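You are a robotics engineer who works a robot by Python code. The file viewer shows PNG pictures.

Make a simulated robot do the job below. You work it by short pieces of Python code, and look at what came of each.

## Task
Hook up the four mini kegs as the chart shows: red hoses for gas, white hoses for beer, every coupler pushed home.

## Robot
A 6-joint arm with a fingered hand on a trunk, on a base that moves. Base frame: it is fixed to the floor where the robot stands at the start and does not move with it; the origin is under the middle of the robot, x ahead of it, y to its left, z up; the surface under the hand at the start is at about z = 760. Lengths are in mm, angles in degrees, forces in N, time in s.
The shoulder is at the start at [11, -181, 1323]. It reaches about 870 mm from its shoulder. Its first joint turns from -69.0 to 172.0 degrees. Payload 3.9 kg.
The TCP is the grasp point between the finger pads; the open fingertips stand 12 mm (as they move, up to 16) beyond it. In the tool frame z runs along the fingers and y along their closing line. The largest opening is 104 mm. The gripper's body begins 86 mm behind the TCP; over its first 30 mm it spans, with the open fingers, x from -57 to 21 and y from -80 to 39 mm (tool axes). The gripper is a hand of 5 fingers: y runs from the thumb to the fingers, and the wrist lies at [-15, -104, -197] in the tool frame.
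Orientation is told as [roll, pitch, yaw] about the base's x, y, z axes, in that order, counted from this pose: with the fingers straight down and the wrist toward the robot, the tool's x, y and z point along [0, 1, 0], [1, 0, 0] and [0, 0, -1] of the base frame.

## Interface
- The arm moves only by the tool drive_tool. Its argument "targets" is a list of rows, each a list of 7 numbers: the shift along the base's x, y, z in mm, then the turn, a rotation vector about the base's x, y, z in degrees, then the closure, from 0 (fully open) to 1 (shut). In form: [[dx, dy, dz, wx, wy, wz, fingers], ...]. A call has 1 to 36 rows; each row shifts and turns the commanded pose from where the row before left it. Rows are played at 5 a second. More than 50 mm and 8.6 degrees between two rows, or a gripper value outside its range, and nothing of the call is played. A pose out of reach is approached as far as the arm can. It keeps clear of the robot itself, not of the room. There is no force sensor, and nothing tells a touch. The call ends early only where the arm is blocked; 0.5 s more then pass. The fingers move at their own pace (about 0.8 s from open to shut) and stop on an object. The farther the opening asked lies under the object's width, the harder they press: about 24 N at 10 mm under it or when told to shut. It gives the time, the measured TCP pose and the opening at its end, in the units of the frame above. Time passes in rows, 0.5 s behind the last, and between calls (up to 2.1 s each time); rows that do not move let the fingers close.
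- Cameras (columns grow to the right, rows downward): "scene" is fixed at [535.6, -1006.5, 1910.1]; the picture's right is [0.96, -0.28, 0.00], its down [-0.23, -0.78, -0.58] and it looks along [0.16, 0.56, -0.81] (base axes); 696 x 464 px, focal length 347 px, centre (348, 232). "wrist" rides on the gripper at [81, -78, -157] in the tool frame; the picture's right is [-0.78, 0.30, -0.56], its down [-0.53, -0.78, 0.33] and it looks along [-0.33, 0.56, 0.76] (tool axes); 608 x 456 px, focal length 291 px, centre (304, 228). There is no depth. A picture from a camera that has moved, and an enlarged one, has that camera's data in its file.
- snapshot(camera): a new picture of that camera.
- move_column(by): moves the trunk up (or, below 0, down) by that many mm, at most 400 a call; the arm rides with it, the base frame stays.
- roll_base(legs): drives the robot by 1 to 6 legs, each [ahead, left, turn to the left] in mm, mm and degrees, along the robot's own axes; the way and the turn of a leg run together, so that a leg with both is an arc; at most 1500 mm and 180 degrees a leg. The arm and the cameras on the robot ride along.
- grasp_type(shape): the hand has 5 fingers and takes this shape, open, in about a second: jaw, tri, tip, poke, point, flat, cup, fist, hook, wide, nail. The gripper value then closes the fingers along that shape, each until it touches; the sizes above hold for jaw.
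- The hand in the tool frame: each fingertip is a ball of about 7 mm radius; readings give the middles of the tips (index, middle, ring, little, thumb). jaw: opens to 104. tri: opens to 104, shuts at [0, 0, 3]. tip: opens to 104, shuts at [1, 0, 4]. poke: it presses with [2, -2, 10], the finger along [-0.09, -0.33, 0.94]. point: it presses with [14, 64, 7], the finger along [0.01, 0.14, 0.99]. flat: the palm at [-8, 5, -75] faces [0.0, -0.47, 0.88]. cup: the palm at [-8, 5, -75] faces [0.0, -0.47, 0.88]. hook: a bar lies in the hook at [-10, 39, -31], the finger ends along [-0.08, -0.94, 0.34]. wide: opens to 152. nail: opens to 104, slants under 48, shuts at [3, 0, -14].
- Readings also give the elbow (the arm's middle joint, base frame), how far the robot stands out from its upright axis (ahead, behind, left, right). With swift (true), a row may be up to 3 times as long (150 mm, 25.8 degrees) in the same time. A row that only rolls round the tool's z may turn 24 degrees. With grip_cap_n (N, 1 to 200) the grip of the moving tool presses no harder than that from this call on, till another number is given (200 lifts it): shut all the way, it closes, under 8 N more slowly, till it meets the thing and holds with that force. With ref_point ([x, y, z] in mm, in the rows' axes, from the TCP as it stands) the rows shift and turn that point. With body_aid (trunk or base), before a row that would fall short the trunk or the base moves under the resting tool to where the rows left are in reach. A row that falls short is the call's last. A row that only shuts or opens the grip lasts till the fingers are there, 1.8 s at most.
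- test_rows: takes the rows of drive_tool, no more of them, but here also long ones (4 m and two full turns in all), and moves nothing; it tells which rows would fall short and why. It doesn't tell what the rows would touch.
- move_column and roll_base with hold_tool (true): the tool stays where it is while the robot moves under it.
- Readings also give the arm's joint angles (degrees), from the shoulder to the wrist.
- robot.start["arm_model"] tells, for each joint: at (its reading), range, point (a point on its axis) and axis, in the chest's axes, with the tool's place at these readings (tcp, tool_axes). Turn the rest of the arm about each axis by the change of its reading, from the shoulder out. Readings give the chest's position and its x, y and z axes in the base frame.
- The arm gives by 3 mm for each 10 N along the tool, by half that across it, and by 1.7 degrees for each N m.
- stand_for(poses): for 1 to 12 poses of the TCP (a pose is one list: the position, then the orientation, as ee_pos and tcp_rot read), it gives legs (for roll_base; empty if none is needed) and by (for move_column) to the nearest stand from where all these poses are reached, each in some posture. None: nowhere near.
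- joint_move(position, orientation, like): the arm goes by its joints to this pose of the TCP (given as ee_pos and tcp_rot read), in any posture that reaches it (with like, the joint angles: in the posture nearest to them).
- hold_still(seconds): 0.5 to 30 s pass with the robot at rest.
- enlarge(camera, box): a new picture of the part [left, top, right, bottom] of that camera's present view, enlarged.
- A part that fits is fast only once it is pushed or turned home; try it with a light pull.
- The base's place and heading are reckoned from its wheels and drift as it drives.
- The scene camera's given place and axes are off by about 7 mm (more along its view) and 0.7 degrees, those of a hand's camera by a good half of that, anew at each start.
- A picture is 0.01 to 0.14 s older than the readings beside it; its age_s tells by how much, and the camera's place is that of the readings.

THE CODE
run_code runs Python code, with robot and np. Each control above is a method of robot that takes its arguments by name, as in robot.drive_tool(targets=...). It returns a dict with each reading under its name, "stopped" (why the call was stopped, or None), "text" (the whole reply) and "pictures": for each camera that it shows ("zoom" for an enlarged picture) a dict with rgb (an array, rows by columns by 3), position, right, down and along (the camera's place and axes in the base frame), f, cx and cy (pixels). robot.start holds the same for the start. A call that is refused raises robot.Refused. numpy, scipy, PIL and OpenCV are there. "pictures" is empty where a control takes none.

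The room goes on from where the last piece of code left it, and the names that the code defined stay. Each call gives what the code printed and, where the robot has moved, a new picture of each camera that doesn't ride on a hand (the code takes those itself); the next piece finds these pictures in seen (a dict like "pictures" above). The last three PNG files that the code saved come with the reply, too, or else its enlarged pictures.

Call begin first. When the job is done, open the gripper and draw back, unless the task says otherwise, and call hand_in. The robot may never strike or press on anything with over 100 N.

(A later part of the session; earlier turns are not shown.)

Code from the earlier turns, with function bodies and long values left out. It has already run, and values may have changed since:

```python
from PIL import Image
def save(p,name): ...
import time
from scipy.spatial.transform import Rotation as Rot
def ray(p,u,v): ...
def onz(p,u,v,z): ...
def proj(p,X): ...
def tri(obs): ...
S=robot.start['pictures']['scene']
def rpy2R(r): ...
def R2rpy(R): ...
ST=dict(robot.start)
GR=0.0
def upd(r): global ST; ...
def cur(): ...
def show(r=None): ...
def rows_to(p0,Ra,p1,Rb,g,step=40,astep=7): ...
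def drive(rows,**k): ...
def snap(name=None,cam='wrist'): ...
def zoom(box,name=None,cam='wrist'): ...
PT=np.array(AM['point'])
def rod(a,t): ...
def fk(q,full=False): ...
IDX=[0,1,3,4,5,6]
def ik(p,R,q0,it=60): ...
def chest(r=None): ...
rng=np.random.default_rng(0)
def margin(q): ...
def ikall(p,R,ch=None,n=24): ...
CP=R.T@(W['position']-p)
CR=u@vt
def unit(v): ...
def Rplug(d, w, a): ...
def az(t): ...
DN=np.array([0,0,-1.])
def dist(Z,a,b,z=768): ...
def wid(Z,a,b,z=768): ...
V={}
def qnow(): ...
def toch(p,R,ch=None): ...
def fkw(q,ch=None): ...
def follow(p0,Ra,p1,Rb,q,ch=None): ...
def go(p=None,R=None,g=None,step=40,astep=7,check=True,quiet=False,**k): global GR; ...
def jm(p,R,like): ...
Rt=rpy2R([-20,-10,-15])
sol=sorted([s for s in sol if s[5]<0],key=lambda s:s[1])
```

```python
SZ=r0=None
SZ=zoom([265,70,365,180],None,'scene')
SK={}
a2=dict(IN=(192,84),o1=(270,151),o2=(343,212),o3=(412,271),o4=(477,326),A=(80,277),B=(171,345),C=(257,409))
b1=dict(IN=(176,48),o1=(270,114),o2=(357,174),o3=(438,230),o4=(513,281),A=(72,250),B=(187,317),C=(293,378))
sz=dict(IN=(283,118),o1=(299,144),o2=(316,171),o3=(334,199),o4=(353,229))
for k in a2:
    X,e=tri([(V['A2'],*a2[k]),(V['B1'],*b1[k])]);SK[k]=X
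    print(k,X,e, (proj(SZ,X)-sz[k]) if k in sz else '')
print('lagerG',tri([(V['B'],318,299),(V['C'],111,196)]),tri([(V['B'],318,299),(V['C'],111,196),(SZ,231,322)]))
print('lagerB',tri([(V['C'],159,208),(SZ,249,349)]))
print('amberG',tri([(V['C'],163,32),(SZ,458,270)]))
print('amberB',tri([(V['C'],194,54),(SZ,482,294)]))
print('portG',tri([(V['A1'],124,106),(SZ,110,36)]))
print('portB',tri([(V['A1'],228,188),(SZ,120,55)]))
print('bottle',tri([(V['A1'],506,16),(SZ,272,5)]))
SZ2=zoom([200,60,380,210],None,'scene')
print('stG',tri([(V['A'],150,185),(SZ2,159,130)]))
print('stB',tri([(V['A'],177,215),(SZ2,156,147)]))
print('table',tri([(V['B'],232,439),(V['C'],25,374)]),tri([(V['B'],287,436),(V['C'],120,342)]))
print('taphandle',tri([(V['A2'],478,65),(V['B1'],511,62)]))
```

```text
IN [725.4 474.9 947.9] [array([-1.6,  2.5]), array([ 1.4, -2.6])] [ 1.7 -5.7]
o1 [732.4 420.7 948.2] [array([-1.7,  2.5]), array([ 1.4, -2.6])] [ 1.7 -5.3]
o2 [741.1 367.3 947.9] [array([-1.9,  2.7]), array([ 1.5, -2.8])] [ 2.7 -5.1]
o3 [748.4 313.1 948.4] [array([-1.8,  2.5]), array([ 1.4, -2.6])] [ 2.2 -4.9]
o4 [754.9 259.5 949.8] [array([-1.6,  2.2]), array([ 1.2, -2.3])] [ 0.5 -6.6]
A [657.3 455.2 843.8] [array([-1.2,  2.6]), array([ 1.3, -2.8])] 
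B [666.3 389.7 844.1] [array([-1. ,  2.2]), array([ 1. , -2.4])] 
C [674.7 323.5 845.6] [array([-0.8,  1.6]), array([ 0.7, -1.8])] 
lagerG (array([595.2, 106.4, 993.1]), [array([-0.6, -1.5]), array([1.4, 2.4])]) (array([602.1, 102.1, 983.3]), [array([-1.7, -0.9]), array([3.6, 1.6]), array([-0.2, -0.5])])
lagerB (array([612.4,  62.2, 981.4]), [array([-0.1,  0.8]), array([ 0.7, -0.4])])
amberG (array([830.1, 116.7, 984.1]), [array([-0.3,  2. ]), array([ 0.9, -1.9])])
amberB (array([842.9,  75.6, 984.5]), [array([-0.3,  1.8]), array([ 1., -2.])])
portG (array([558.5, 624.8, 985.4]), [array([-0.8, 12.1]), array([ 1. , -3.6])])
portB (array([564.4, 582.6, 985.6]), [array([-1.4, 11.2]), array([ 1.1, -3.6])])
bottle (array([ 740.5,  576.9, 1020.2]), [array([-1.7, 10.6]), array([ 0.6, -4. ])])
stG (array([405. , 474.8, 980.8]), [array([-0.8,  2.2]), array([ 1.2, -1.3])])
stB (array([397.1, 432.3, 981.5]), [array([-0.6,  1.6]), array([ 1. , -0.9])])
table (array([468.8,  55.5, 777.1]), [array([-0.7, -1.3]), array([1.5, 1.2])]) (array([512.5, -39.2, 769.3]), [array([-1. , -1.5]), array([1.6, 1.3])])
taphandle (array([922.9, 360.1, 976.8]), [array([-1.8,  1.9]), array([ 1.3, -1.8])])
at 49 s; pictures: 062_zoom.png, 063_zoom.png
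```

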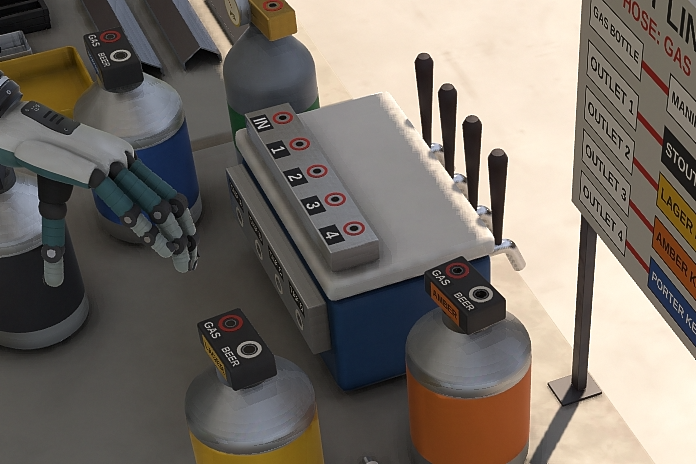

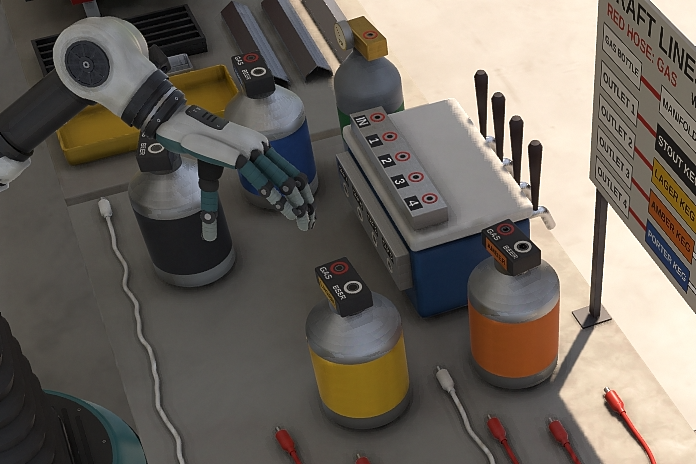

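```python
go([430,130,1180],rpy2R([0,-15,0]))
CHS=[(ST['trunk travel left (down, up)'],ST['chest position'],ST['chest axes'],ST['stands out'])]
for k in range(3):
    r=upd(robot.move_column(by=-100,hold_tool=True));show()
    CHS.append((ST['trunk travel left (down, up)'],ST['chest position'],ST['chest axes'],ST['stands out']))
for c in CHS: print(c)
print(ST['robot x, y, heading'])
```

```text
NOT MOVED: would fall short: row 3, 4 (row 3: the arm can't take that pose from this posture; short by 11.0 mm and 2.0 degrees; the last pose is in reach with the trunk moved by -200.0 mm; with body_aid the robot looks for a place from which the rows are in reach)
t 51.6 pos [520.0, 30.3, 1130.8] rot [-19.8, -10.1, -15.2] gap 103.8 q [55.4, 42.1, 0.0, 78.2, 8.8, -88.0, -2.1] base [-110.8, 568.5, 8.3] stop None
t 53.8 pos [520.1, 29.9, 1131.1] rot [-19.8, -10.1, -15.2] gap 103.8 q [77.4, 40.3, 0.0, 74.5, 4.0, -97.9, -11.3] base [-110.8, 568.5, 8.3] stop None
t 56.1 pos [519.0, 29.5, 1131.7] rot [-19.7, -10.0, -15.3] gap 103.8 q [109.0, 35.5, 0.0, 62.1, -7.9, -103.5, -23.1] base [-110.9, 568.5, 8.3] stop None
([-425.0, 32.0], [-134.8, 559.0, 1321.2], [[0.9893, 0.1457, -0.0046], [-0.1456, 0.9893, 0.0039], [0.0051, -0.0032, 1.0]], [611.0, 309.0, 284.0, 683.0])
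([-325.0, 132.0], [-122.7, 561.6, 1222.4], [[0.9881, 0.1456, -0.0487], [-0.1456, 0.9893, 0.0039], [0.0487, 0.0033, 0.9988]], [610.0, 309.0, 284.0, 683.0])
([-225.0, 232.0], [-97.7, 565.2, 1120.7], [[0.9794, 0.1447, -0.1408], [-0.1456, 0.9893, 0.0039], [0.1398, 0.0167, 0.99]], [610.0, 309.0, 284.0, 684.0])
([-125.0, 332.0], [-60.1, 572.0, 1011.3], [[0.9483, 0.1406, -0.2847], [-0.1456, 0.9893, 0.0037], [0.2822, 0.0379, 0.9586]], [610.0, 309.0, 284.0, 684.0])
[-110.9, 568.5, 8.3]
at 56 s; pictures: scene
```

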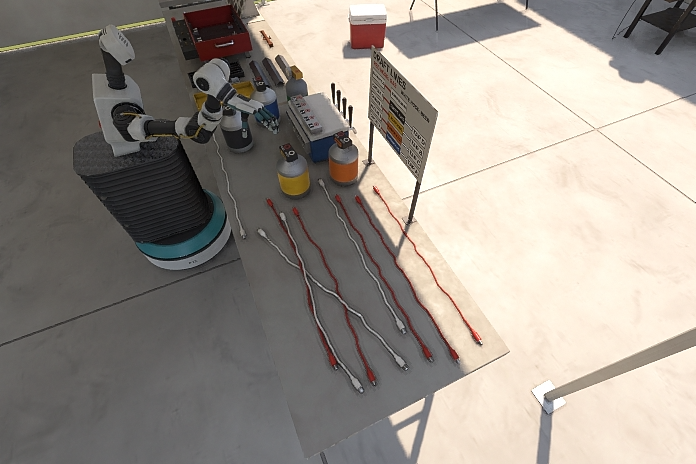

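```python
H=8.15; NU=az(H); NV=az(H+90)
def Tw(u,v,z): return NU*(u+300.7)+NV*v+np.array([0,0,z])
def Wt(p): p=np.array(p,float); return np.stack([p@NU-300.7,p@NV,p[...,2]],-1)
def azT(t): return az(t+H)
def chmodel(bx,by,h,drop):
    D=[-32,0,100,200,300,425]
    x=np.interp(drop,D,[-27,-25,-13,12.5,50.7,110]);z=np.interp(drop,D,[1353,1321.2,1222.4,1120.7,1011.3,870]);pt=np.interp(drop,D,[0,0.3,2.8,8.1,16.5,30])
    Rz=Rot.from_euler('z',h,degrees=True).as_matrix()
    return np.array([bx,by,0])+Rz@np.array([x,-4,z]),Rz@Rot.from_euler('y',pt,degrees=True).as_matrix()
def stand2ch(bu,bv,h,drop):
    b=Tw(bu,bv,0);return chmodel(b[0],b[1],h+H,drop)
SOCK=dict(IN=[725.4,474.9,946],o1=[732.4,420.7,946],o2=[741.1,367.3,946],o3=[748.4,313.1,946],o4=[754.9,259.5,946],
 A=[657.3,455.2,844],B=[666.3,389.7,844],C=[674.7,323.5,844],D=[683.5,258,844],
 lG=[602,103,983],lB=[612,62,983],aG=[830,117,983],aB=[843,76,983],pG=[558.5,624.8,983],pB=[564.4,582.6,983],sG=[405,474.8,983],sB=[397,432,983],bot=[740.5,577,1018])
SOCK={k:np.array(v,float) for k,v in SOCK.items()}
for k,v in SOCK.items(): print(k,Wt(v),end='; ')
KEG={k:Wt((SOCK[k+'G']+SOCK[k+'B'])/2)[:2] for k in 'laps'}
PLUGGED=set()
def sdbox(P,lo,hi):
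    d=np.maximum(np.array(lo)-P,P-np.array(hi));return np.linalg.norm(np.maximum(d,0),axis=1)+np.minimum(d.max(1),0)
def sdcyl(P,c,r,z1):
    d=np.stack([np.linalg.norm(P[:,:2]-c,axis=1)-r,P[:,2]-z1],1);return np.linalg.norm(np.maximum(d,0),axis=1)+np.minimum(d.max(1),0)
def sdf(Pw,skip=()):
    P=Wt(Pw);D={}
    D['table']=sdbox(P,[0,-975,0],[705,610,760]);D['left']=sdbox(P,[-20,620,0],[705,1700,830])
    for k,c in KEG.items():
        D['keg'+k]=np.minimum(np.minimum(sdcyl(P,c,66,920),sdcyl(P,c,45,940)),sdbox(P,[c[0]-24,c[1]-44,900],[c[0]+24,c[1]+44,983]))
    D['box']=np.minimum(sdbox(P,[432,115,760],[630,400,925]),sdbox(P,[414,120,815],[440,395,885]))
    D['man']=sdbox(P,[450,120,900],[502,397,946]);D['taps']=sdbox(P,[630,140,800],[680,380,985])
    D['bottle']=np.minimum(sdcyl(P,np.array([514,510]),62,975),sdbox(P,[470,445,900],[540,545,1045]))
    D['sign']=sdbox(P,[650,-330,760],[690,90,1330])
    for k in PLUGGED:
        s=Wt(SOCK[k])
        D['pl'+k]=sdbox(P,s+[-60,-9,-9],s+[0,9,9]) if k in 'ABCD' else sdcyl(P,s[:2],9,s[2]+70)
    for k in skip: D.pop(k,None)
    return D
HS=np.array([[-15,-104,-197,48],[-15,-71,-153,42],[-15,-45,-118,36],[0,-15,-95,26],[-35,-10,-95,26],[0,20,-75,22],[-38,15,-72,22],[4,-42,-70,22],[2,-35,-35,13],[2,30,-35,12],[-20,5,-42,15],[-42,5,-48,14],[80,-78,-157,28],[55,-90,-170,22]],float)
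def spheres(q,ch):
    cp,cR=ch;p,R,pts,axs=fk(q,True)
    S_=[np.r_[p+R@h[:3],h[3]] for h in HS]
    for a,b,r_ in [(pts[1],pts[3],50),(pts[3],pts[4],46),(pts[4],pts[5],40)]:
        for t in np.linspace(0,1,5): S_.append(np.r_[a+(b-a)*t,r_])
    S_=np.array(S_);S_[:,:3]=S_[:,:3]@cR.T+cp;return S_
def clear(q,ch=None,skip=(),armonly=False):
    S_=spheres(q,ch or chest())
    if armonly:S_=S_[len(HS):]
    D=sdf(S_[:,:3],skip)
    b=min(((float((d-S_[:,3]).min()),k,int((d-S_[:,3]).argmin())) for k,d in D.items()));return (round(b[0]),b[1],b[2])
def handclear(p,R):
    S_=np.array([np.r_[p+R@h[:3],h[3]] for h in HS]);D=sdf(S_[:,:3])
    return sorted([(round(float((d-S_[:,3]).min())),k,int((d-S_[:,3]).argmin())) for k,d in D.items()])[:3]
SEEDS=[[30,30,0,90,10,-70,0],[25,20,0,90,40,-70,-90],[20,10,0,90,-50,-70,100]]
def ikf(p,R,ch,seeds=SEEDS):
    pc,Rc=toch(p,R,ch)
    if np.linalg.norm(pc+Rc@[-15,-104.5,-197.3]-PT[1])>640: return None
    for s in seeds:
        q,ok=ik(pc,Rc,s,25)
        if ok and q[5]<0: return q
def qscore(q): return min(q[0]+66,170-q[0],(q[1]-3)*1.5,100-q[1],(q[3]-25),138-q[3],160-abs(q[4]),q[5]+113,-q[5]-12,168-abs(q[6]))
def plan(poses,vs,hs=(-60,-30,0,30,60),drops=(0,100,200,300),us=(-325,),top=5):
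    out=[]
    for bu in us:
      for bv in vs:
        for h in hs:
            for dr in drops:
                ch=stand2ch(bu,bv,h,dr);sc=99;qs=[];cl=999
                for p,R in poses:
                    q=ikf(p,R,ch,([qs[-1]] if qs else [])+SEEDS[:2] )
                    if q is None: sc=None;break
                    qs.append(q);sc=min(sc,qscore(q));cl=min(cl,clear(q,ch,armonly=True)[0])
                if sc is not None: out.append((round(min(sc,cl/2),1),round(sc),cl,(bu,bv,h,dr),[np.round(q[IDX]).astype(int).tolist() for q in qs]))
    out.sort(key=lambda o:-o[0])
    for o in out[:top]: print(o)
    return out
t0=time.time()
print('\npick w1a');plan([(np.array([270,600,770.]),Rplug(azT(95),DN,18))],range(400,1000,100))
print('pick -90 at u200 v-200');plan([(Tw(200,-200,770),Rplug(azT(-90),DN,18))],range(-300,500,100),hs=(-90,-60,-30,0))
print('pick -90 at u450 v-200');plan([(Tw(450,-200,770),Rplug(azT(-90),DN,18))],range(-300,500,100),hs=(-90,-60,-30,0))
print(time.time()-t0)
```

```text
IN [484.7 367.3 946. ]; o1 [483.9 312.6 946. ]; o2 [485.  258.5 946. ]; o3 [484.5 203.8 946. ]; o4 [483.4 149.9 946. ]; A [414.5 357.4 844. ]; B [414.1 291.3 844. ]; C [413.  224.6 844. ]; D [412.5 158.5 844. ]; lG [309.8  16.6 983. ]; lB [313.9 -25.4 983. ]; aG [537.5  -1.8 983. ]; aB [544.6 -44.3 983. ]; pG [340.7 539.3 983. ]; pB [340.6 496.7 983. ]; sG [167.5 412.6 983. ]; sB [153.5 371.4 983. ]; bot [ 514.1  466.2 1018. ]; 
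pick w1a
(np.float64(33.5), 33, 119, (-325, 900, 0, 0), [[-12, 34, 94, 56, -45, -8]])
(np.float64(24.4), 24, 119, (-325, 900, 0, 100), [[-21, 53, 114, 56, -41, 16]])
(np.float64(21.6), 22, 119, (-325, 800, 0, 0), [[-13, 17, 102, 36, -52, -2]])
(np.float64(18.4), 18, 119, (-325, 700, 30, 0), [[-40, 23, 111, 4, -30, 50]])
(np.float64(16.1), 16, 119, (-325, 800, 0, 100), [[-15, 27, 122, 36, -62, 14]])
pick -90 at u200 v-200
pick -90 at u450 v-200
9.072227954864502
at 56 s; pictures: none, as the robot has not moved
```

```python
def plan(poses,vs,hs=(-60,-30,0,30,60),drops=(0,100,200,300),us=(-325,),top=4,seeds=SEEDS):
    out=[]
    for bu in us:
      for bv in vs:
        for h in hs:
            for dr in drops:
                ch=stand2ch(bu,bv,h,dr);sc=99;qs=[];cl=999
                for p,R in poses:
                    q=ikf(p,R,ch,([qs[-1]] if qs else [])+seeds )
                    if q is None: sc=None;break
                    qs.append(q);sc=min(sc,qscore(q));cl=min(cl,clear(q,ch,armonly=True)[0])
                if sc is not None: out.append((round(float(min(sc,cl/2)),1),round(sc),cl,(bu,bv,h,dr),[np.round(q[IDX]).astype(int).tolist() for q in qs]))
    out.sort(key=lambda o:-o[0])
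    for o in out[:top]: print('  ',o)
    return out
t0=time.time()
for u in (200,450):
    print('pick -90 I at',u);plan([(Tw(u,-200,770),Rplug(azT(-90),DN,18))],range(-300,600,100),hs=(-90,-60,-30,0),seeds=SEEDS[2:],top=2)
    print('pick -90 L at',u);plan([(Tw(u,-200,770),Rplug(azT(-90),-DN,140))],range(-300,600,100),hs=(-30,0,30),seeds=SEEDS[:1],top=2)
for a in (-30,0,30):
    print('amber',a,handclear(SOCK['aB']+[0,0,17],Rplug(DN,azT(a),18)));plan([(SOCK['aB']+[0,0,30],Rplug(DN,azT(a),18))],range(-300,500,100),hs=(-30,0,30,60),seeds=SEEDS[1:2],top=2)
print(time.time()-t0)
```

```text
pick -90 I at 200
pick -90 L at 200
   (45.2, 45, 95, (-325, 400, 0, 200), [[18, 42, 86, 6, -57, -8]])
   (38.7, 39, 125, (-325, 200, 30, 0), [[-19, 34, 76, -26, -51, 46]])
pick -90 I at 450
pick -90 L at 450
   (-8.0, -2, -16, (-325, -200, 30, 200), [[62, 2, 30, -51, -70, 28]])
   (-8.0, -2, -16, (-325, -200, 30, 300), [[66, 2, 61, -47, -88, 7]])
amber -30 [(-9, 'kegl', 12), (14, 'kega', 9), (108, 'sign', 9)]
   (26.5, 34, 53, (-325, -100, 60, 100), [[12, 54, 79, -14, -46, -8]])
   (23.0, 33, 46, (-325, -200, 60, 100), [[34, 35, 65, -27, -45, -21]])
amber 0 [(15, 'kega', 9), (54, 'kegl', 12), (124, 'sign', 11)]
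   (40.8, 41, 83, (-325, 0, 30, 200), [[52, 35, 82, 49, -53, -93]])
   (36.2, 36, 87, (-325, 100, 30, 200), [[46, 51, 80, 69, -48, -99]])
amber 30 [(19, 'kega', 9), (104, 'sign', 8), (121, 'kegl', 5)]
   (37.4, 37, 166, (-325, -300, 60, 200), [[48, 57, 70, 83, -49, -112]])
   (35.7, 36, 117, (-325, -300, 60, 300), [[64, 64, 77, 81, -59, -100]])
6.202021598815918
at 56 s; pictures: none, as the robot has not moved
```

```python
def drop_now(): return 425+ST['trunk travel left (down, up)'][0]
def stand_now():
    x,y,h=ST['robot x, y, heading'];t=Wt([x,y,0]);return round(t[0]),round(t[1]),round(h-H,1),drop_now()
def base_to(bu,bv,h,**k):
    x,y,hh=ST['robot x, y, heading'];b=Tw(bu,bv,0);d=b[:2]-[x,y]
    a=np.radians(hh);loc=[float(d[0]*np.cos(a)+d[1]*np.sin(a)),float(-d[0]*np.sin(a)+d[1]*np.cos(a))]
    legs=[]
    if np.linalg.norm(d)>3: legs.append([*loc,0])
    if abs(h+H-hh)>0.7: legs.append([0,0,float(h+H-hh)])
    if legs: r=upd(robot.roll_base(legs=legs,**k)); 
    print('stand',stand_now(),ST.get('stopped'))
def col_to(dr,**k):
    d=drop_now()-dr
    if abs(d)>3: upd(robot.move_column(by=float(np.clip(d,-400,400)),**k))
    print('stand',stand_now(),ST.get('stopped'))
def testrows(rows):
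    t=robot.test_rows(targets=rows[:36])['text'].split('\n')[0]
    return t if t.startswith('would fall short: row') else None
def pathclear(qs,skip=()):
    return min((clear(q,skip=skip) for q in qs))
def goq(p,R,g=None,minc=15,q1=None,speed=1.0,skip=()):
    global GR
    if g is not None: GR=g
    q0=qnow();ch=chest()
    if q1 is None: q1=ikf(p,R,ch,[q0]+SEEDS)
    if q1 is None: print('no IK');return False
    N=60;qs=[q0+(q1-q0)*i/N for i in range(N+1)]
    c=pathclear(qs[2::3],skip)
    if c[0]<minc: print('NOT MOVED clearance',c,q1);return False
    P=[fkw(q,ch) for q in qs];p0,Ra=cur()
    e0=p0-P[0][0];r0=Rot.from_matrix(Ra@P[0][1].T).as_rotvec()
    P=[(pp+e0*(1-i/N),Rot.from_rotvec(r0*(1-i/N)).as_matrix()@RR) for i,(pp,RR) in enumerate(P)];P[-1]=(np.array(p,float),R)
    rows=[];last=P[0]
    for i in range(1,N+1):
        nx=P[min(i+1,N)]
        big=np.linalg.norm(nx[0]-last[0])>42*speed or Rot.from_matrix(nx[1]@last[1].T).magnitude()>np.radians(7.5*speed)
        if big or i==N:
            rows+=rows_to(*last,*P[i],GR,48,8.3);last=P[i]
    t=testrows(rows)
    if t: print('NOT MOVED',t,q1);return False
    r=drive(rows);show();return not r.get('stopped')
col_to(0)
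show()
base_to(-330,880,0)
w1a=onz(S,211,127,769)-NV*12
Rp=Rplug(azT(92),DN,18)
goq(w1a+[0,0,150],Rp)
W=snap('a.png')
```

```text
stand (-330, 578, 0.2, 0.0) None
t 60.4 pos [520.2, 29.2, 1427.1] rot [-20.1, -9.7, -15.1] gap 103.8 q [98.0, 29.8, 0.0, 41.7, -14.0, -88.3, -19.2] base [-110.8, 568.5, 8.3] stop None
stand (-325, 891, 0.3, 1.0) None
NOT MOVED clearance (11, 'kegs', 11) [-26.4  61.2   0.  120.9  49.4 -40.   33.2]
at 63 s; pictures: scene, a.png
```

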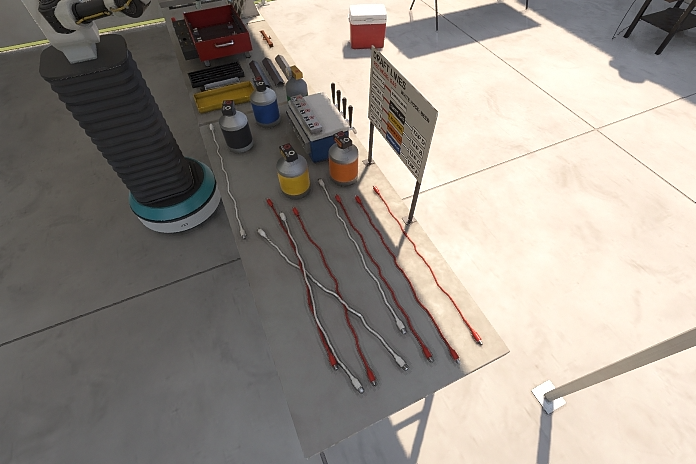

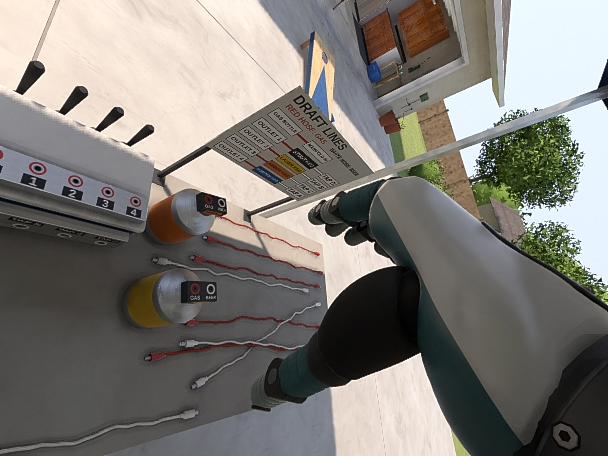

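```python
goq(w1a+[0,0,300],Rp) and goq(w1a+[0,0,130],Rp)
upd(robot.grasp_type(shape='tip'))
go(g=0.62)
W=snap('a.png');print(proj(W,w1a))
def zat(X,half=50,name=None,cam='wrist',P=None):
    P=P or (S if cam=='scene' else camnow())
    u,v=proj(P,X);w,h=(696,464) if cam=='scene' else (608,456)
    hw=half;hh=half*h/w
    u=np.clip(u,hw,w-hw);v=np.clip(v,hh,h-hh)
    return zoom([round(u-hw),round(v-hh),round(u+hw),round(v+hh)],name,cam)
def camnow():
    p,R=cur();C=R@CR
    return dict(position=p+R@CP,right=C[:,0],down=C[:,1],along=C[:,2],f=291.2,cx=304.,cy=228.)
Z=zat(w1a,60,'b.png')
```

```text
no IK
t 66.4 pos [478.0, 341.2, 1429.2] rot [-20.3, -9.8, -15.0] gap 37.6 q [97.8, 29.8, 0.0, 42.3, -13.9, -88.5, -19.3] base [-150.0, 878.8, 8.5] stop None
[-583.7  593.7]
at 66 s; pictures: scene, a.png, b.png
```

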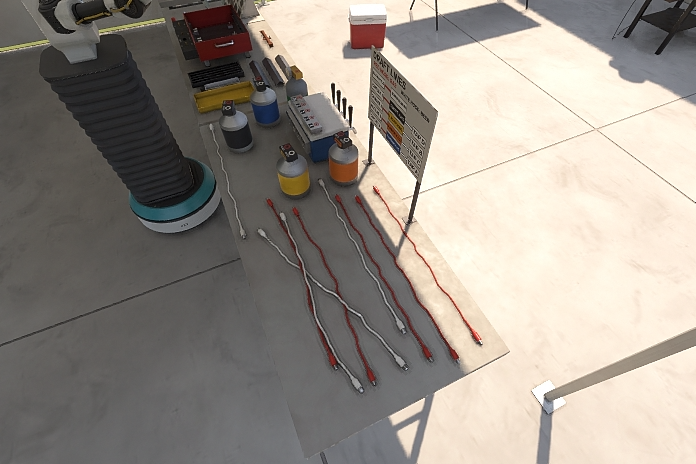

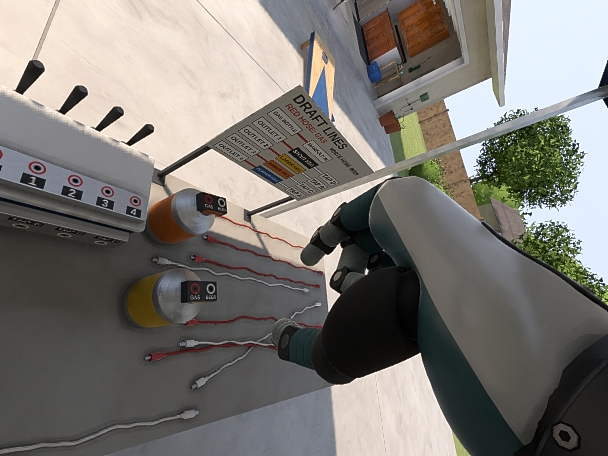

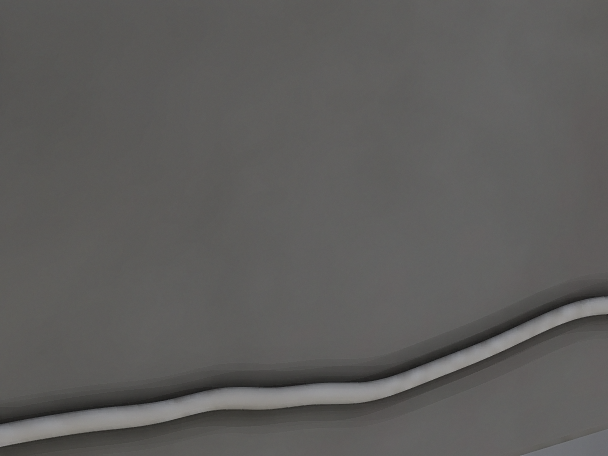

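```python
def seg(q0,q1,n=14): return [q0+(q1-q0)*i/n for i in range(1,n+1)]
def govia(p,R,g=None,minc=25,q1=None,speed=1.0):
    q0=qnow();ch=chest()
    if q1 is None: q1=ikf(p,R,ch,[q0]+SEEDS)
    if q1 is None: print('no IK');return False
    need=min(minc,clear(q0)[0]-3,clear(q1)[0]-3)
    if pathclear(seg(q0,q1,20))[0]>=need: return goq(p,R,g,need-3,q1,speed)
    best=None
    for k in range(60):
        t=rng.uniform(.3,.8);qm=q0+(q1-q0)*t+rng.normal(0,8+k/4,7)*[1.3,1,0,1,.7,.7,.3]
        if qscore(qm)<3 or clear(qm)[0]<need+15: continue
        c=pathclear(seg(q0,qm)+seg(qm,q1))[0]
        if c>=need: best=qm;break
    if best is None: print('no via');return False
    return goq(*fkw(best),g,need-5,best,speed) and goq(p,R,g,need-8,q1,speed)
govia(w1a+[0,0,120],Rp)
W=snap('a.png');Z=zat(w1a,60,'b.png')
```

```text
t 69.9 pos [501.8, 625.2, 1194.1] rot [12.4, -43.9, 9.8] gap 37.7 q [22.7, 38.3, 0.0, 108.9, 41.2, -45.0, 12.3] base [-150.0, 878.8, 8.5] stop None
t 73.2 pos [268.6, 605.8, 887.6] rot [18.3, -0.2, 10.6] gap 37.7 q [-20.9, 49.9, 0.0, 117.2, 49.1, -46.7, 22.9] base [-150.0, 878.8, 8.5] stop None
at 73 s; pictures: scene, a.png, b.png
```

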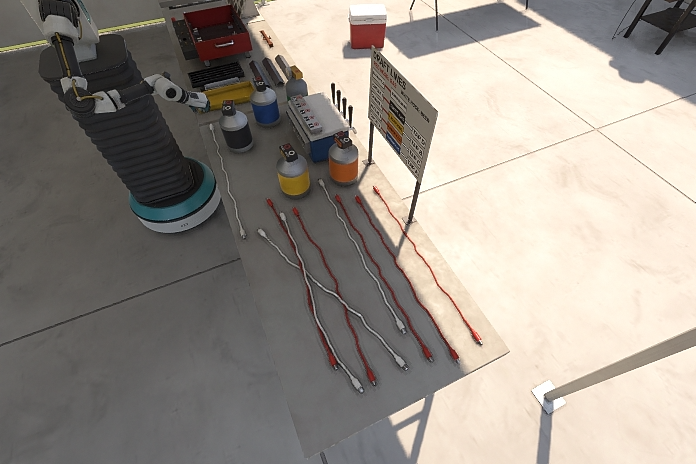

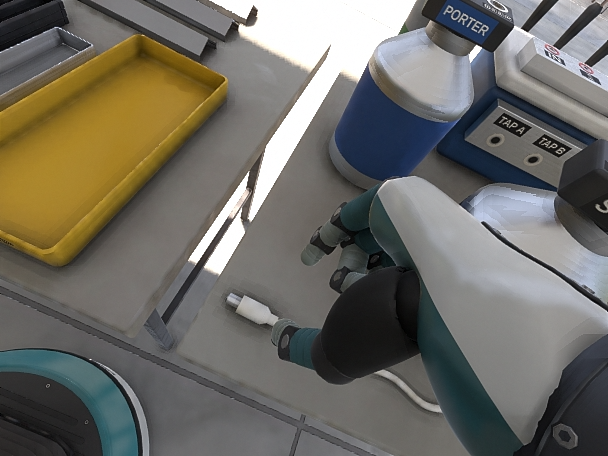

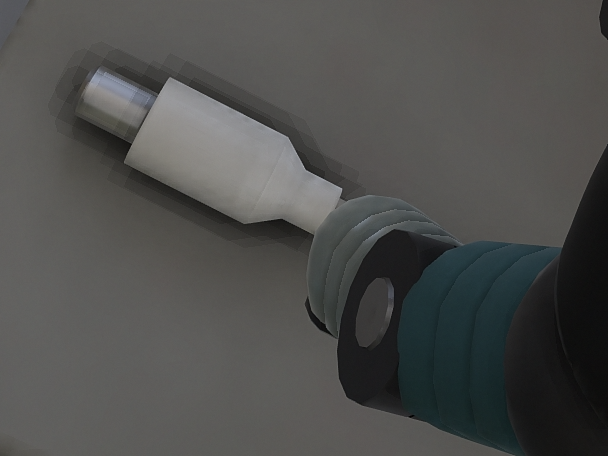

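```python
import cv2
from scipy.optimize import least_squares
from scipy import ndimage as ndi
Zw1=Z
def projN(P,X):
    d=np.asarray(X,float)-P['position'];z=d@P['along']
    return np.stack([P['cx']+P['f']*(d@P['right'])/z,P['cy']+P['f']*(d@P['down'])/z],-1)
def sample(P,uv,img=None):
    img=np.asarray(P['rgb'],np.float32) if img is None else img
    return cv2.remap(img,(uv[...,0]-.5).astype(np.float32),(uv[...,1]-.5).astype(np.float32),cv2.INTER_LINEAR,borderMode=cv2.BORDER_REPLICATE)
def snorm(k): return -NU if k in 'ABCD' else np.array([0,0,1.])
def basis(n):
    e1=-NV-n*(-NV@n);e1=unit(e1);return e1,np.cross(n,e1)
def rectify(P,X,n,half=22,res=.2):
    e1,e2=basis(n);g=np.arange(-half,half+1e-6,res)
    return sample(P,projN(P,X+g[None,:,None]*e1-g[:,None,None]*e2))
goq(Tw(230,560,1090),Rplug(azT(80),DN,25)) 
W=snap('a.png')
ims=[]
for k in ['pG','pB','bot','IN']:
    print(k,proj(W,SOCK[k]))
    Z=zat(SOCK[k],50);ims.append(rectify(Z,SOCK[k],snorm(k),25,.15))
Image.fromarray(np.hstack(ims).astype(np.uint8)).save('b.png')
```

```text
t 75.6 pos [443.2, 628.4, 1090.5] rot [24.9, 0.3, -2.1] gap 37.7 q [28.8, 34.7, 0.0, 103.5, 46.2, -86.3, 30.8] base [-150.0, 878.8, 8.5] stop None
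pG [315.4 229.1]
pB [350.  236.4]
bot [383.  126.3]
IN [423.9 188.5]
at 76 s; pictures: scene, a.png, b.png
```

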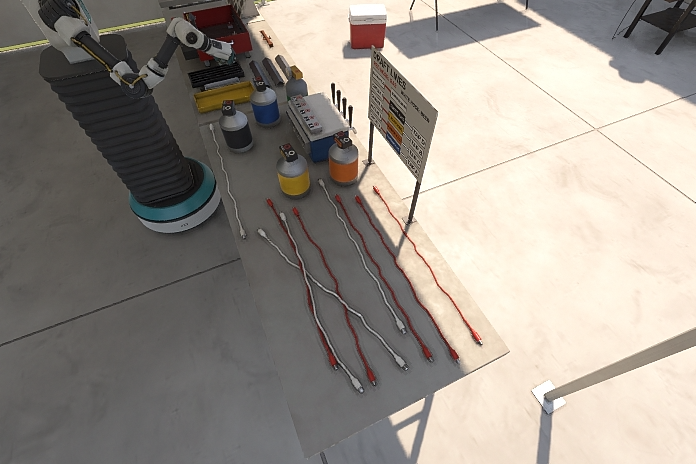

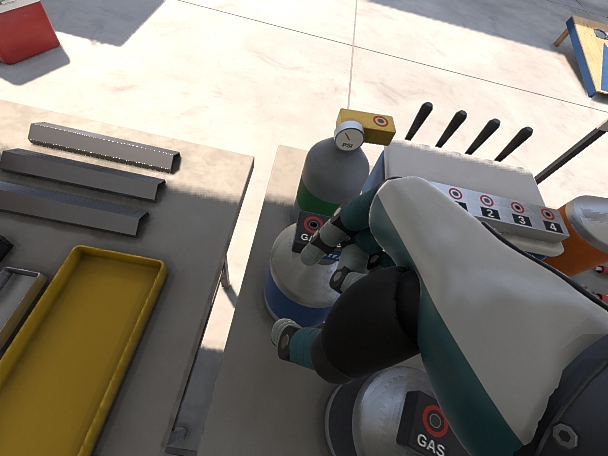

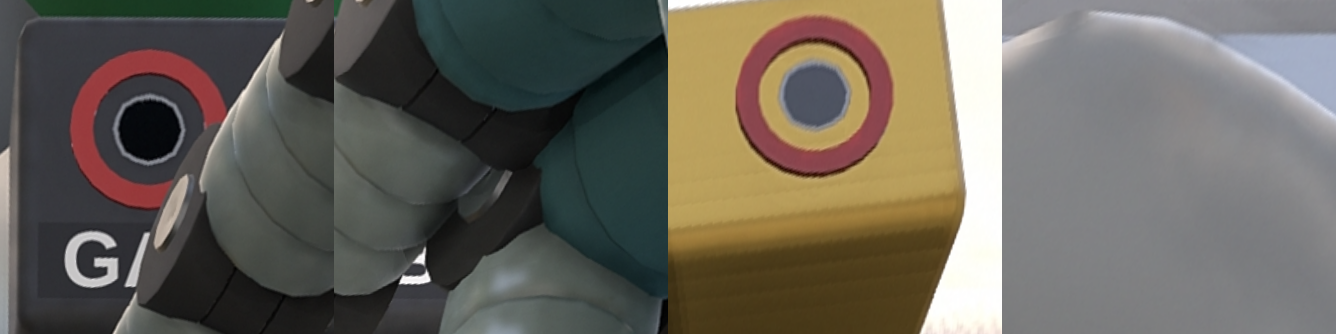

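```python
def isgas(k): return not (k in 'ABCD' or k.endswith('B'))
def feat(img,gas):
    img=img.astype(np.float32)
    if gas: return np.clip((img[...,0]-img[...,1])/(img[...,0]+img[...,1]+20),0,.35)/.35
    return np.log(img.mean(-1)+12)
RO={True:12.0,False:12.0}
def ring(P,X,k,half=28,dbg=None):
    n=snorm(k);gas=isgas(k);e1,e2=basis(n);res=.25
    im=rectify(P,X,n,half,res);F=feat(im,gas)
    g=np.arange(-15,15.01,res);rr=np.hypot(*np.meshgrid(g,g));T=np.zeros_like(rr,np.float32)
    T[(rr>9.2)&(rr<11.6)]=1;T[((rr>12.6)&(rr<14.2))|((rr>6.6)&(rr<8))]=-1;T[T>0]/=(T>0).sum();T[T<0]/=(T<0).sum()
    M=cv2.matchTemplate(F,T,cv2.TM_CCORR);iy,ix=np.unravel_index(M.argmax(),M.shape)
    c=np.array([ix*res+15-half,-(iy*res+15-half)]);rad=RO[gas]
    Fi=feat(np.asarray(P['rgb']),gas);th=np.radians(np.arange(0,360,4))
    for it in range(3):
        rs=rad+np.arange(-1.8,1.81,.1)
        xy=c+rs[None,:,None]*np.stack([np.cos(th),np.sin(th)],-1)[:,None,:]
        pr=sample(P,projN(P,X+xy[...,:1]*e1+xy[...,1:]*e2),Fi)
        gr=-ndi.gaussian_filter1d(pr,1.5,axis=1,order=1,mode='nearest')
        j=gr.argmax(1);st=gr.max(1);ok=(st>.4*np.median(st))&(j>1)&(j<len(rs)-2)
        w=np.maximum(gr-.5*st[:,None],0)*(np.abs(np.arange(len(rs))[None]-j[:,None])<7);re=(w*rs).sum(1)/(w.sum(1)+1e-9)
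        pts=(c+re[:,None]*np.stack([np.cos(th),np.sin(th)],-1))[ok]
        if len(pts)<20: return None
        s=least_squares(lambda a:np.hypot(*(pts-a[:2]).T)-a[2],[*c,rad],loss='cauchy',f_scale=.12);c=s.x[:2];rad=s.x[2]
    inl=(np.abs(s.fun)<.3).sum()/len(th)
    Xc=X+c[0]*e1+c[1]*e2
    if dbg is not None:
        im=np.ascontiguousarray(im.astype(np.uint8));cc=(int(((c[0]+half)/res)*8),int(((half-c[1])/res)*8))
        cv2.circle(im,cc,int(rad/res*8),(0,255,0),1,cv2.LINE_AA,3);cv2.circle(im,cc,8,(0,255,0),1,cv2.LINE_AA,3);dbg.append(im)
    return dict(X=Xc,rad=rad,inl=inl,score=float(M.max()),uv=proj(P,Xc),P={a:b for a,b in P.items() if a!='rgb'},k=k,pose=cur())
def visible(X):
    C=camnow();d=X-C['position']
    if d@C['along']<60: return False
    u,v=proj(C,X)
    if not(25<u<583 and 25<v<431): return False
    poly=np.array([[250,300],[280,235],[330,185],[400,155],[470,190],[620,280],[620,470],[480,470],[400,390],[300,400],[250,380]],np.float32)
    return cv2.pointPolygonTest(poly,(float(u),float(v)),False)<0
OBS=[]
def observe(keys,dbg=None,minel=.2):
    out=[]
    for k in keys:
        X=SOCK[k]
        if not visible(X): continue
        if unit(camnow()['position']-X)@snorm(k)<minel: continue
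        o=ring(zat(X,50),X,k,dbg=dbg)
        if o and o['inl']>.6: out.append(o)
    return out
def lookpose(X,camdir,dist,roll,pix=(230,150)):
    # tool pose so that X is seen at pixel pix from direction camdir (unit vector from camera to X)
    dl=CR@unit([(pix[0]-304)/291.2,(pix[1]-228)/291.2,1]);camdir=unit(camdir)
    Rr=Rot.align_vectors([camdir],[dl])[0].as_matrix();Rr=Rot.from_rotvec(camdir*np.radians(roll)).as_matrix()@Rr
    return X-camdir*dist-Rr@CP,Rr
cands=[];t0=time.time();Xc=Tw(400,470,985)
while len(cands)<40 and time.time()-t0<30:
    el=rng.uniform(25,85);cd=azT(rng.uniform(-90,60))*np.cos(np.radians(el))+DN*np.sin(np.radians(el))
    p,R=lookpose(Xc,cd,rng.uniform(240,340),rng.uniform(-180,180),(rng.uniform(130,330),rng.uniform(90,170)))
    if handclear(p,R)[0][0]<50 or p[2]<1050: continue
    q=ikf(p,R,chest(),SEEDS[:1])
    if q is not None and qscore(q)>8 and clear(q)[0]>50: cands.append((p,R,q))
print(len(cands))
sel=[0]
while len(sel)<min(9,len(cands)):
    d=[min(Rot.from_matrix(c[1]@cands[j][1].T).magnitude() for j in sel) for c in cands];sel.append(int(np.argmax(d)))
sel=sorted(sel,key=lambda j:-cands[j][2][6])
for j in sel: print(cands[j][0],R2rpy(cands[j][1]),cands[j][2])
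```

```text
40
[ 537.6  649.5 1083.6] [ 70.6  41.1 -75. ] [ 27.1  10.7   0.   94.9  -1.5 -69.6 131.2]
[ 475.2  576.3 1109.6] [-178.6   80.3   54.9] [ 21.4  52.5   0.   85.4  98.7 -65.9 128.4]
[ 558.7  686.  1113.4] [ 11.8  42.5 -95.8] [  68.8    8.9    0.    45.4    7.3 -104.2  106.3]
[ 479.1  573.  1082.7] [ 77.5  41.1 -17.4] [ 29.4  46.5   0.   75.4  87.  -70.7  68.1]
[ 502.6  589.3 1077.4] [-12.7  17.2 -52.7] [  67.5    9.1    0.    37.4  -19.2 -100.1   42.9]
[ 481.8  595.8 1052.1] [  8.8   8.2 -11.4] [ 41.3  21.3   0.   82.8  18.1 -94.4  19.8]
[ 575.4  453.2 1157.9] [-30.5   2.7  18.1] [ 64.7  23.6   0.   51.9   4.3 -73.9 -37.7]
[ 581.1  536.7 1160.4] [-72.1  44.2  51.9] [  49.2   11.4    0.    73.2  -11.   -72.4 -101. ]
[ 573.4  550.4 1139.4] [-72.7  25.3  85. ] [  37.    33.3    0.    86.6   50.4  -64.6 -119.1]
at 76 s; pictures: none, as the robot has not moved
```

```python
dbg=[]
for j in sel:
    p,R,q=cands[j]
    if govia(p,R,q1=q,minc=40):
        upd(robot.hold_still(seconds=0.5))
        o=observe(list(SOCK),dbg);OBS+=o;print([(a['k'],round(a['rad'],2),round(a['inl'],2)) for a in o])
def mosaic(ims,nc=8,sz=None,name='a.png'):
    ims=[cv2.resize(np.asarray(i).astype(np.uint8),sz) if sz else np.asarray(i).astype(np.uint8) for i in ims]
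    while len(ims)%nc: ims.append(np.zeros_like(ims[0]))
    Image.fromarray(np.vstack([np.hstack(ims[i:i+nc]) for i in range(0,len(ims),nc)])).save(name)
mosaic(dbg,10,(110,110))
```

```text
t 79.0 pos [540.7, 648.3, 1084.0] rot [70.3, 40.6, -75.3] gap 37.7 q [27.7, 10.2, 0.0, 94.4, -2.4, -69.8, 130.8] base [-150.0, 878.8, 8.5] stop None
[('IN', np.float64(11.75), np.float64(1.0)), ('o1', np.float64(11.77), np.float64(1.0)), ('A', np.float64(11.44), np.float64(0.93)), ('B', np.float64(11.42), np.float64(0.97))]
t 81.8 pos [475.7, 576.7, 1108.2] rot [-176.6, 80.1, 56.8] gap 37.7 q [20.9, 52.7, 0.0, 86.8, 98.3, -65.3, 129.8] base [-150.0, 878.8, 8.5] stop None
[('pG', np.float64(12.33), np.float64(1.0)), ('pB', np.float64(12.05), np.float64(1.0))]
t 84.7 pos [557.0, 685.3, 1115.0] rot [12.0, 42.6, -95.6] gap 37.7 q [68.6, 8.8, 0.0, 46.8, 7.1, -105.1, 106.4] base [-150.0, 878.8, 8.5] stop None
[('pG', np.float64(12.1), np.float64(1.0)), ('pB', np.float64(11.97), np.float64(1.0)), ('sG', np.float64(12.19), np.float64(1.0)), ('sB', np.float64(12.01), np.float64(1.0)), ('bot', np.float64(11.86), np.float64(1.0))]
t 87.4 pos [477.5, 574.5, 1083.3] rot [76.9, 41.2, -17.7] gap 37.8 q [28.8, 46.6, 0.0, 77.4, 86.1, -70.7, 69.7] base [-150.0, 878.8, 8.5] stop None
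[('A', np.float64(11.48), np.float64(0.99)), ('pB', np.float64(11.88), np.float64(1.0)), ('bot', np.float64(11.88), np.float64(1.0))]
t 90.0 pos [536.6, 518.8, 1058.9] rot [28.3, 30.3, -49.9] gap 37.8 q [57.8, 28.7, 0.0, 50.6, 26.7, -88.6, 57.1] base [-150.0, 878.8, 8.5] stop None
t 91.8 pos [501.3, 590.7, 1078.3] rot [-12.6, 17.4, -52.5] gap 37.8 q [66.9, 8.9, 0.0, 39.7, -19.2, -101.6, 42.3] base [-150.0, 878.8, 8.5] stop None
[('IN', np.float64(11.88), np.float64(1.0)), ('o1', np.float64(11.92), np.float64(1.0)), ('o2', np.float64(11.96), np.float64(1.0)), ('o3', np.float64(11.98), np.float64(1.0)), ('o4', np.float64(12.0), np.float64(1.0)), ('pG', np.float64(12.11), np.float64(1.0)), ('pB', np.float64(12.02), np.float64(1.0))]
t 94.8 pos [479.8, 595.2, 1052.2] rot [9.0, 8.2, -11.3] gap 37.8 q [40.9, 21.4, 0.0, 84.1, 18.3, -95.2, 20.1] base [-150.0, 878.8, 8.5] stop None
[('IN', np.float64(11.69), np.float64(1.0)), ('o1', np.float64(11.72), np.float64(1.0)), ('o2', np.float64(11.8), np.float64(1.0)), ('o3', np.float64(11.9), np.float64(1.0)), ('o4', np.float64(11.95), np.float64(0.97)), ('pG', np.float64(11.99), np.float64(1.0)), ('pB', np.float64(11.88), np.float64(1.0)), ('sG', np.float64(12.04), np.float64(1.0)), ('sB', np.float64(11.89), np.float64(1.0)), ('bot', np.float64(11.88), np.float64(0.98))]
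t 98.1 pos [576.6, 452.0, 1156.9] rot [-30.7, 2.7, 17.8] gap 37.8 q [64.5, 23.4, 0.0, 52.8, 3.6, -74.5, -37.3] base [-150.0, 878.8, 8.5] stop None
[('IN', np.float64(11.61), np.float64(1.0)), ('o1', np.float64(11.64), np.float64(1.0)), ('o2', np.float64(11.68), np.float64(1.0)), ('o3', np.float64(11.76), np.float64(1.0)), ('A', np.float64(11.52), np.float64(0.98)), ('B', np.float64(11.49), np.float64(0.94)), ('C', np.float64(11.42), np.float64(0.94)), ('D', np.float64(11.37), np.float64(0.92)), ('lG', np.float64(12.32), np.float64(0.78)), ('lB', np.float64(11.95), np.float64(1.0)), ('pB', np.float64(11.77), np.float64(1.0)), ('bot', np.float64(11.77), np.float64(1.0))]
t 101.4 pos [579.8, 537.7, 1162.7] rot [-71.6, 44.5, 52.5] gap 37.8 q [49.1, 11.1, 0.0, 74.5, -11.1, -73.8, -101.6] base [-150.0, 878.8, 8.5] stop None
[('IN', np.float64(11.74), np.float64(1.0)), ('o1', np.float64(11.74), np.float64(1.0)), ('o2', np.float64(11.77), np.float64(1.0)), ('o3', np.float64(11.83), np.float64(1.0)), ('o4', np.float64(11.96), np.float64(1.0)), ('A', np.float64(11.41), np.float64(0.99)), ('B', np.float64(11.37), np.float64(1.0)), ('C', np.float64(11.3), np.float64(1.0)), ('D', np.float64(11.25), np.float64(0.99)), ('aB', np.float64(12.05), np.float64(0.87)), ('pB', np.float64(11.98), np.float64(1.0)), ('bot', np.float64(12.04), np.float64(0.98))]
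t 103.8 pos [574.2, 551.2, 1138.7] rot [-72.5, 25.3, 85.1] gap 37.8 q [37.2, 33.0, 0.0, 87.2, 49.8, -65.2, -118.6] base [-150.0, 878.8, 8.5] stop None
[('IN', np.float64(11.87), np.float64(1.0)), ('o1', np.float64(11.88), np.float64(1.0)), ('pG', np.float64(12.35), np.float64(0.98)), ('pB', np.float64(12.08), np.float64(1.0))]
at 104 s; pictures: scene, a.png
```

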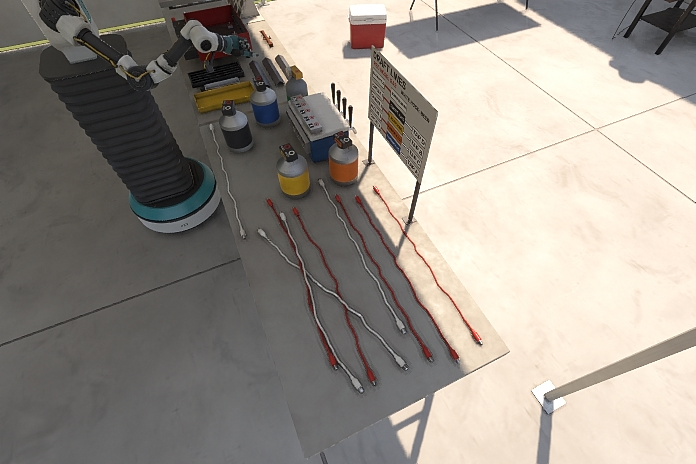

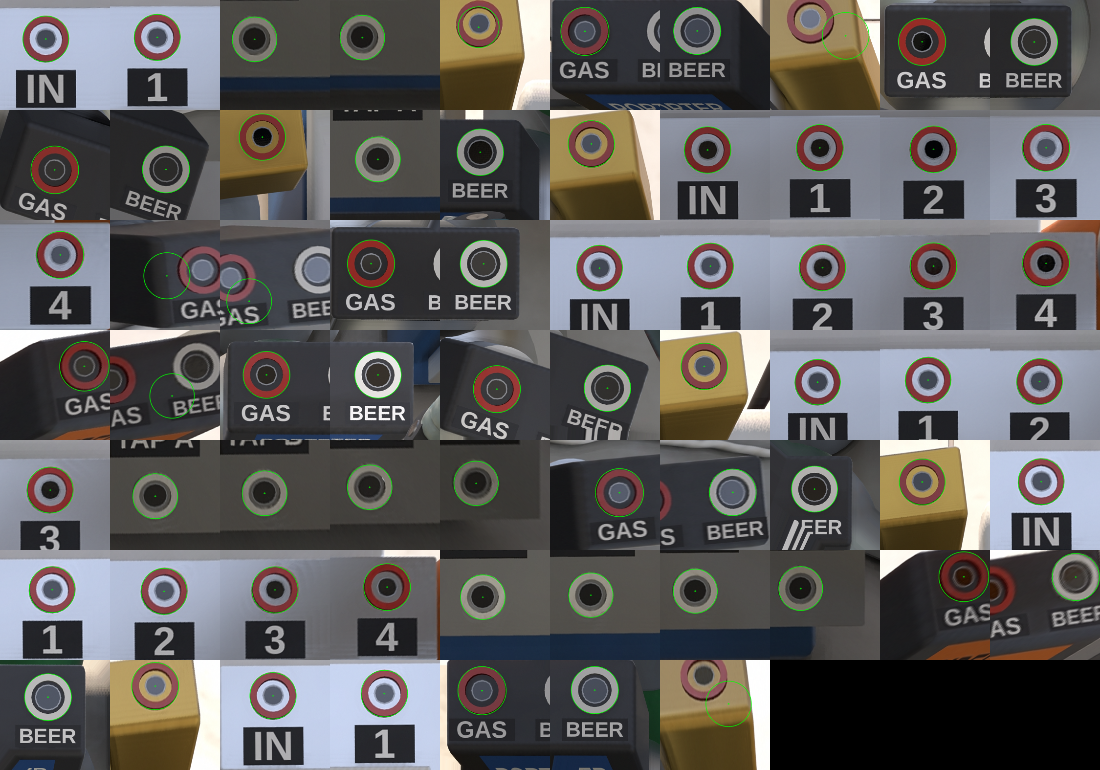

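```python
def Cm(P):
    C=np.array([P['right'],P['down'],P['along']]).T;u,s_,vt=np.linalg.svd(C);return u@vt
def corr(P,dl):
    C=Cm(P);Q=dict(P);Q['position']=np.array(P['position'])+C@dl[:3];C=C@Rot.from_rotvec(np.radians(dl[3:6])).as_matrix()
    Q['right'],Q['down'],Q['along']=C.T;return Q
keys=sorted({o['k'] for o in OBS if sum(a['k']==o['k'] for a in OBS)>=2})
OB=[o for o in OBS if o['k'] in keys]
views=sorted({tuple(o['pose'][0]) for o in OB})
def res(x,det=False):
    dl=x[:6];X=x[8:8+3*len(keys)].reshape(-1,3);dv=x[8+3*len(keys):].reshape(-1,6);out=[]
    for o in OB:
        P=corr(o['P'],dl+dv[views.index(tuple(o['pose'][0]))]);Xk=X[keys.index(o['k'])]
        dep=(Xk-P['position'])@P['along'];e=(proj(P,Xk)-o['uv'])*dep/P['f']
        r0=o['rad']*dep/((o['X']-o['P']['position'])@o['P']['along'])
        out+=[e[0]/.2,e[1]/.2,(r0-x[6+isgas(o['k'])])/.08]
    if det: return np.array(out).reshape(-1,3)
    return np.r_[out,(dv/[.5,.5,.5,.12,.12,.12]).ravel(),dl/[5,5,5,.5,.5,.5]]
x0=np.r_[np.zeros(6),12,12,np.array([SOCK[k] for k in keys]).ravel(),np.zeros(6*len(views))]
s=least_squares(res,x0,loss='soft_l1');x=s.x
np.set_printoptions(precision=2)
cov=np.linalg.inv(s.jac.T@s.jac);print('mount',x[:6],'+-',np.sqrt(np.diag(cov))[:6],'rad',x[6:8])
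print('rms',np.sqrt((res(x,True)**2).mean(0)));print(x[8+3*len(keys):].reshape(-1,6))
for i,k in enumerate(keys): print(k,x[8+3*i:11+3*i],x[8+3*i:11+3*i]-SOCK[k],np.sqrt(np.diag(cov))[8+3*i:11+3*i])
print('mount in tool',CR@x[:3])
for v in views:
    o=[a for a in OB if tuple(a['pose'][0])==v][0];p,R=o['pose'];print(R.T@(o['P']['position']-p),Rot.from_matrix(CR.T@R.T@Cm(o['P'])).as_rotvec(degrees=True))
np.set_printoptions(precision=1)
```

```text
mount [ 0.65 -4.17  7.46 -0.02 -0.15 -0.13] +- [0.43 0.56 1.26 0.09 0.11 0.15] rad [11.49 11.62]
rms [0.24 0.15 0.75]
[[-0.09  0.19  0.04 -0.07 -0.02 -0.02]
 [-0.21  0.04 -0.46  0.07  0.    0.05]
 [ 0.14 -0.13 -0.44  0.06  0.07  0.01]
 [-0.26 -0.08  0.34 -0.01 -0.07 -0.05]
 [ 0.32 -0.    0.25 -0.04  0.1  -0.01]
 [ 0.09  0.06  0.44 -0.04 -0.01 -0.02]
 [-0.51  0.02 -0.09 -0.01 -0.33 -0.  ]
 [ 0.28 -0.16  0.04  0.11  0.03  0.06]
 [ 0.14  0.02 -0.11 -0.05  0.03 -0.03]]
A [663.08 461.26 841.76] [ 5.78  6.06 -2.24] [1.03 0.89 1.71]
B [673.05 395.61 841.34] [ 6.75  5.91 -2.66] [1.22 1.31 1.89]
C [682.93 330.06 841.26] [ 8.23  6.56 -2.74] [1.37 1.72 1.96]
D [692.69 264.55 841.3 ] [ 9.19  6.55 -2.7 ] [1.53 2.16 2.06]
IN [731.43 480.24 945.3 ] [ 6.03  5.34 -0.7 ] [1.13 0.69 1.08]
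bot [ 749.79  584.71 1017.54] [ 9.29  7.71 -0.46] [1.11 0.45 0.79]
o1 [739.36 426.63 945.42] [ 6.96  5.93 -0.58] [1.24 0.95 1.13]
o2 [747.23 373.1  945.58] [ 6.13  5.8  -0.42] [1.37 1.28 1.23]
o3 [755.1  319.6  945.75] [ 6.7   6.5  -0.25] [1.51 1.61 1.32]
o4 [762.95 266.22 945.94] [ 8.05  6.72 -0.06] [1.67 1.98 1.44]
pB [571.72 588.14 986.03] [7.32 5.54 3.03] [0.54 0.4  0.73]
pG [565.95 629.79 985.77] [7.45 4.99 2.77] [0.58 0.47 0.77]
sB [404.24 436.94 986.75] [7.24 4.94 3.75] [1.1  1.3  1.16]
sG [411.35 478.37 986.63] [6.35 3.57 3.63] [1.06 1.09 1.12]
mount in tool [-0.75  7.58  3.93]
[  80.51  -79.06 -157.73] [0.08 0.08 0.05]
[  79.77  -76.41 -156.82] [-0.04 -0.1   0.05]
[  80.43  -77.77 -156.86] [-0.2  -0.03 -0.14]
[  81.09  -79.08 -157.64] [-0.07  0.16 -0.16]
[  81.39  -79.09 -156.09] [-0.12  0.12  0.05]
[  81.49  -79.5  -158.07] [-0.09  0.11  0.01]
[  80.42  -77.78 -157.79] [-0.06  0.22 -0.11]
[  81.6   -79.04 -158.33] [-0.13  0.04 -0.13]
[  82.34  -77.67 -157.04] [ 0.08  0.1  -0.09]
at 104 s; pictures: none, as the robot has not moved
```

```python
DL=x[:6].copy();RO={True:x[7],False:x[6]}
CPn=np.array([81.0,-78.4,-157.4]);CRn=CR@Rot.from_rotvec([-.06,.07,-.04],degrees=True).as_matrix()
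CP=CPn+CRn@DL[:3];CR=CRn@Rot.from_rotvec(np.radians(DL[3:])).as_matrix()
off=np.mean([x[8+3*i:11+3*i]-SOCK[k] for i,k in enumerate(keys)],0)
for k in SOCK: SOCK[k]=x[8+3*keys.index(k):11+3*keys.index(k)].copy() if k in keys else SOCK[k]+[7,6,3]
def snap(name=None,cam='wrist'):
    p=robot.snapshot(camera=cam)['pictures'][cam]
    if name: save(p,name)
    return corr(p,DL) if cam=='wrist' else p
def zoom(box,name=None,cam='wrist'):
    p=robot.enlarge(camera=cam,box=[int(b) for b in box])['pictures']['zoom']
    if name: save(p,name)
    return corr(p,DL) if cam=='wrist' else p
def toolof(P):
    R=Cm(P)@CR.T;return P['position']-R@CP,R
Zw1=corr(Zw1,DL)
f=onz(Zw1,147,119.5,769);b=onz(Zw1,268,179.5,769);print(f,b,np.linalg.norm(f-b),np.degrees(np.arctan2(*(f-b)[1::-1])))
govia(f+[30,-60,90],Rplug(azT(92),DN,18))
W=snap('a.png');Z=zat(f,50,'b.png')
```

```text
[273.8 642.7 769. ] [277.  616.8 769. ] 26.17216287297826 96.84780460509218
t 107.1 pos [465.0, 622.1, 1056.8] rot [-35.5, -16.6, 61.7] gap 37.8 q [15.3, 36.3, 0.0, 108.2, 51.1, -57.0, -48.7] base [-150.0, 878.8, 8.5] stop None
t 110.1 pos [303.8, 583.7, 859.9] rot [18.1, 0.0, 10.4] gap 37.8 q [-11.4, 43.3, 0.0, 105.6, 53.5, -50.7, 10.7] base [-150.0, 878.8, 8.5] stop None
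at 110 s; pictures: scene, a.png, b.png
```

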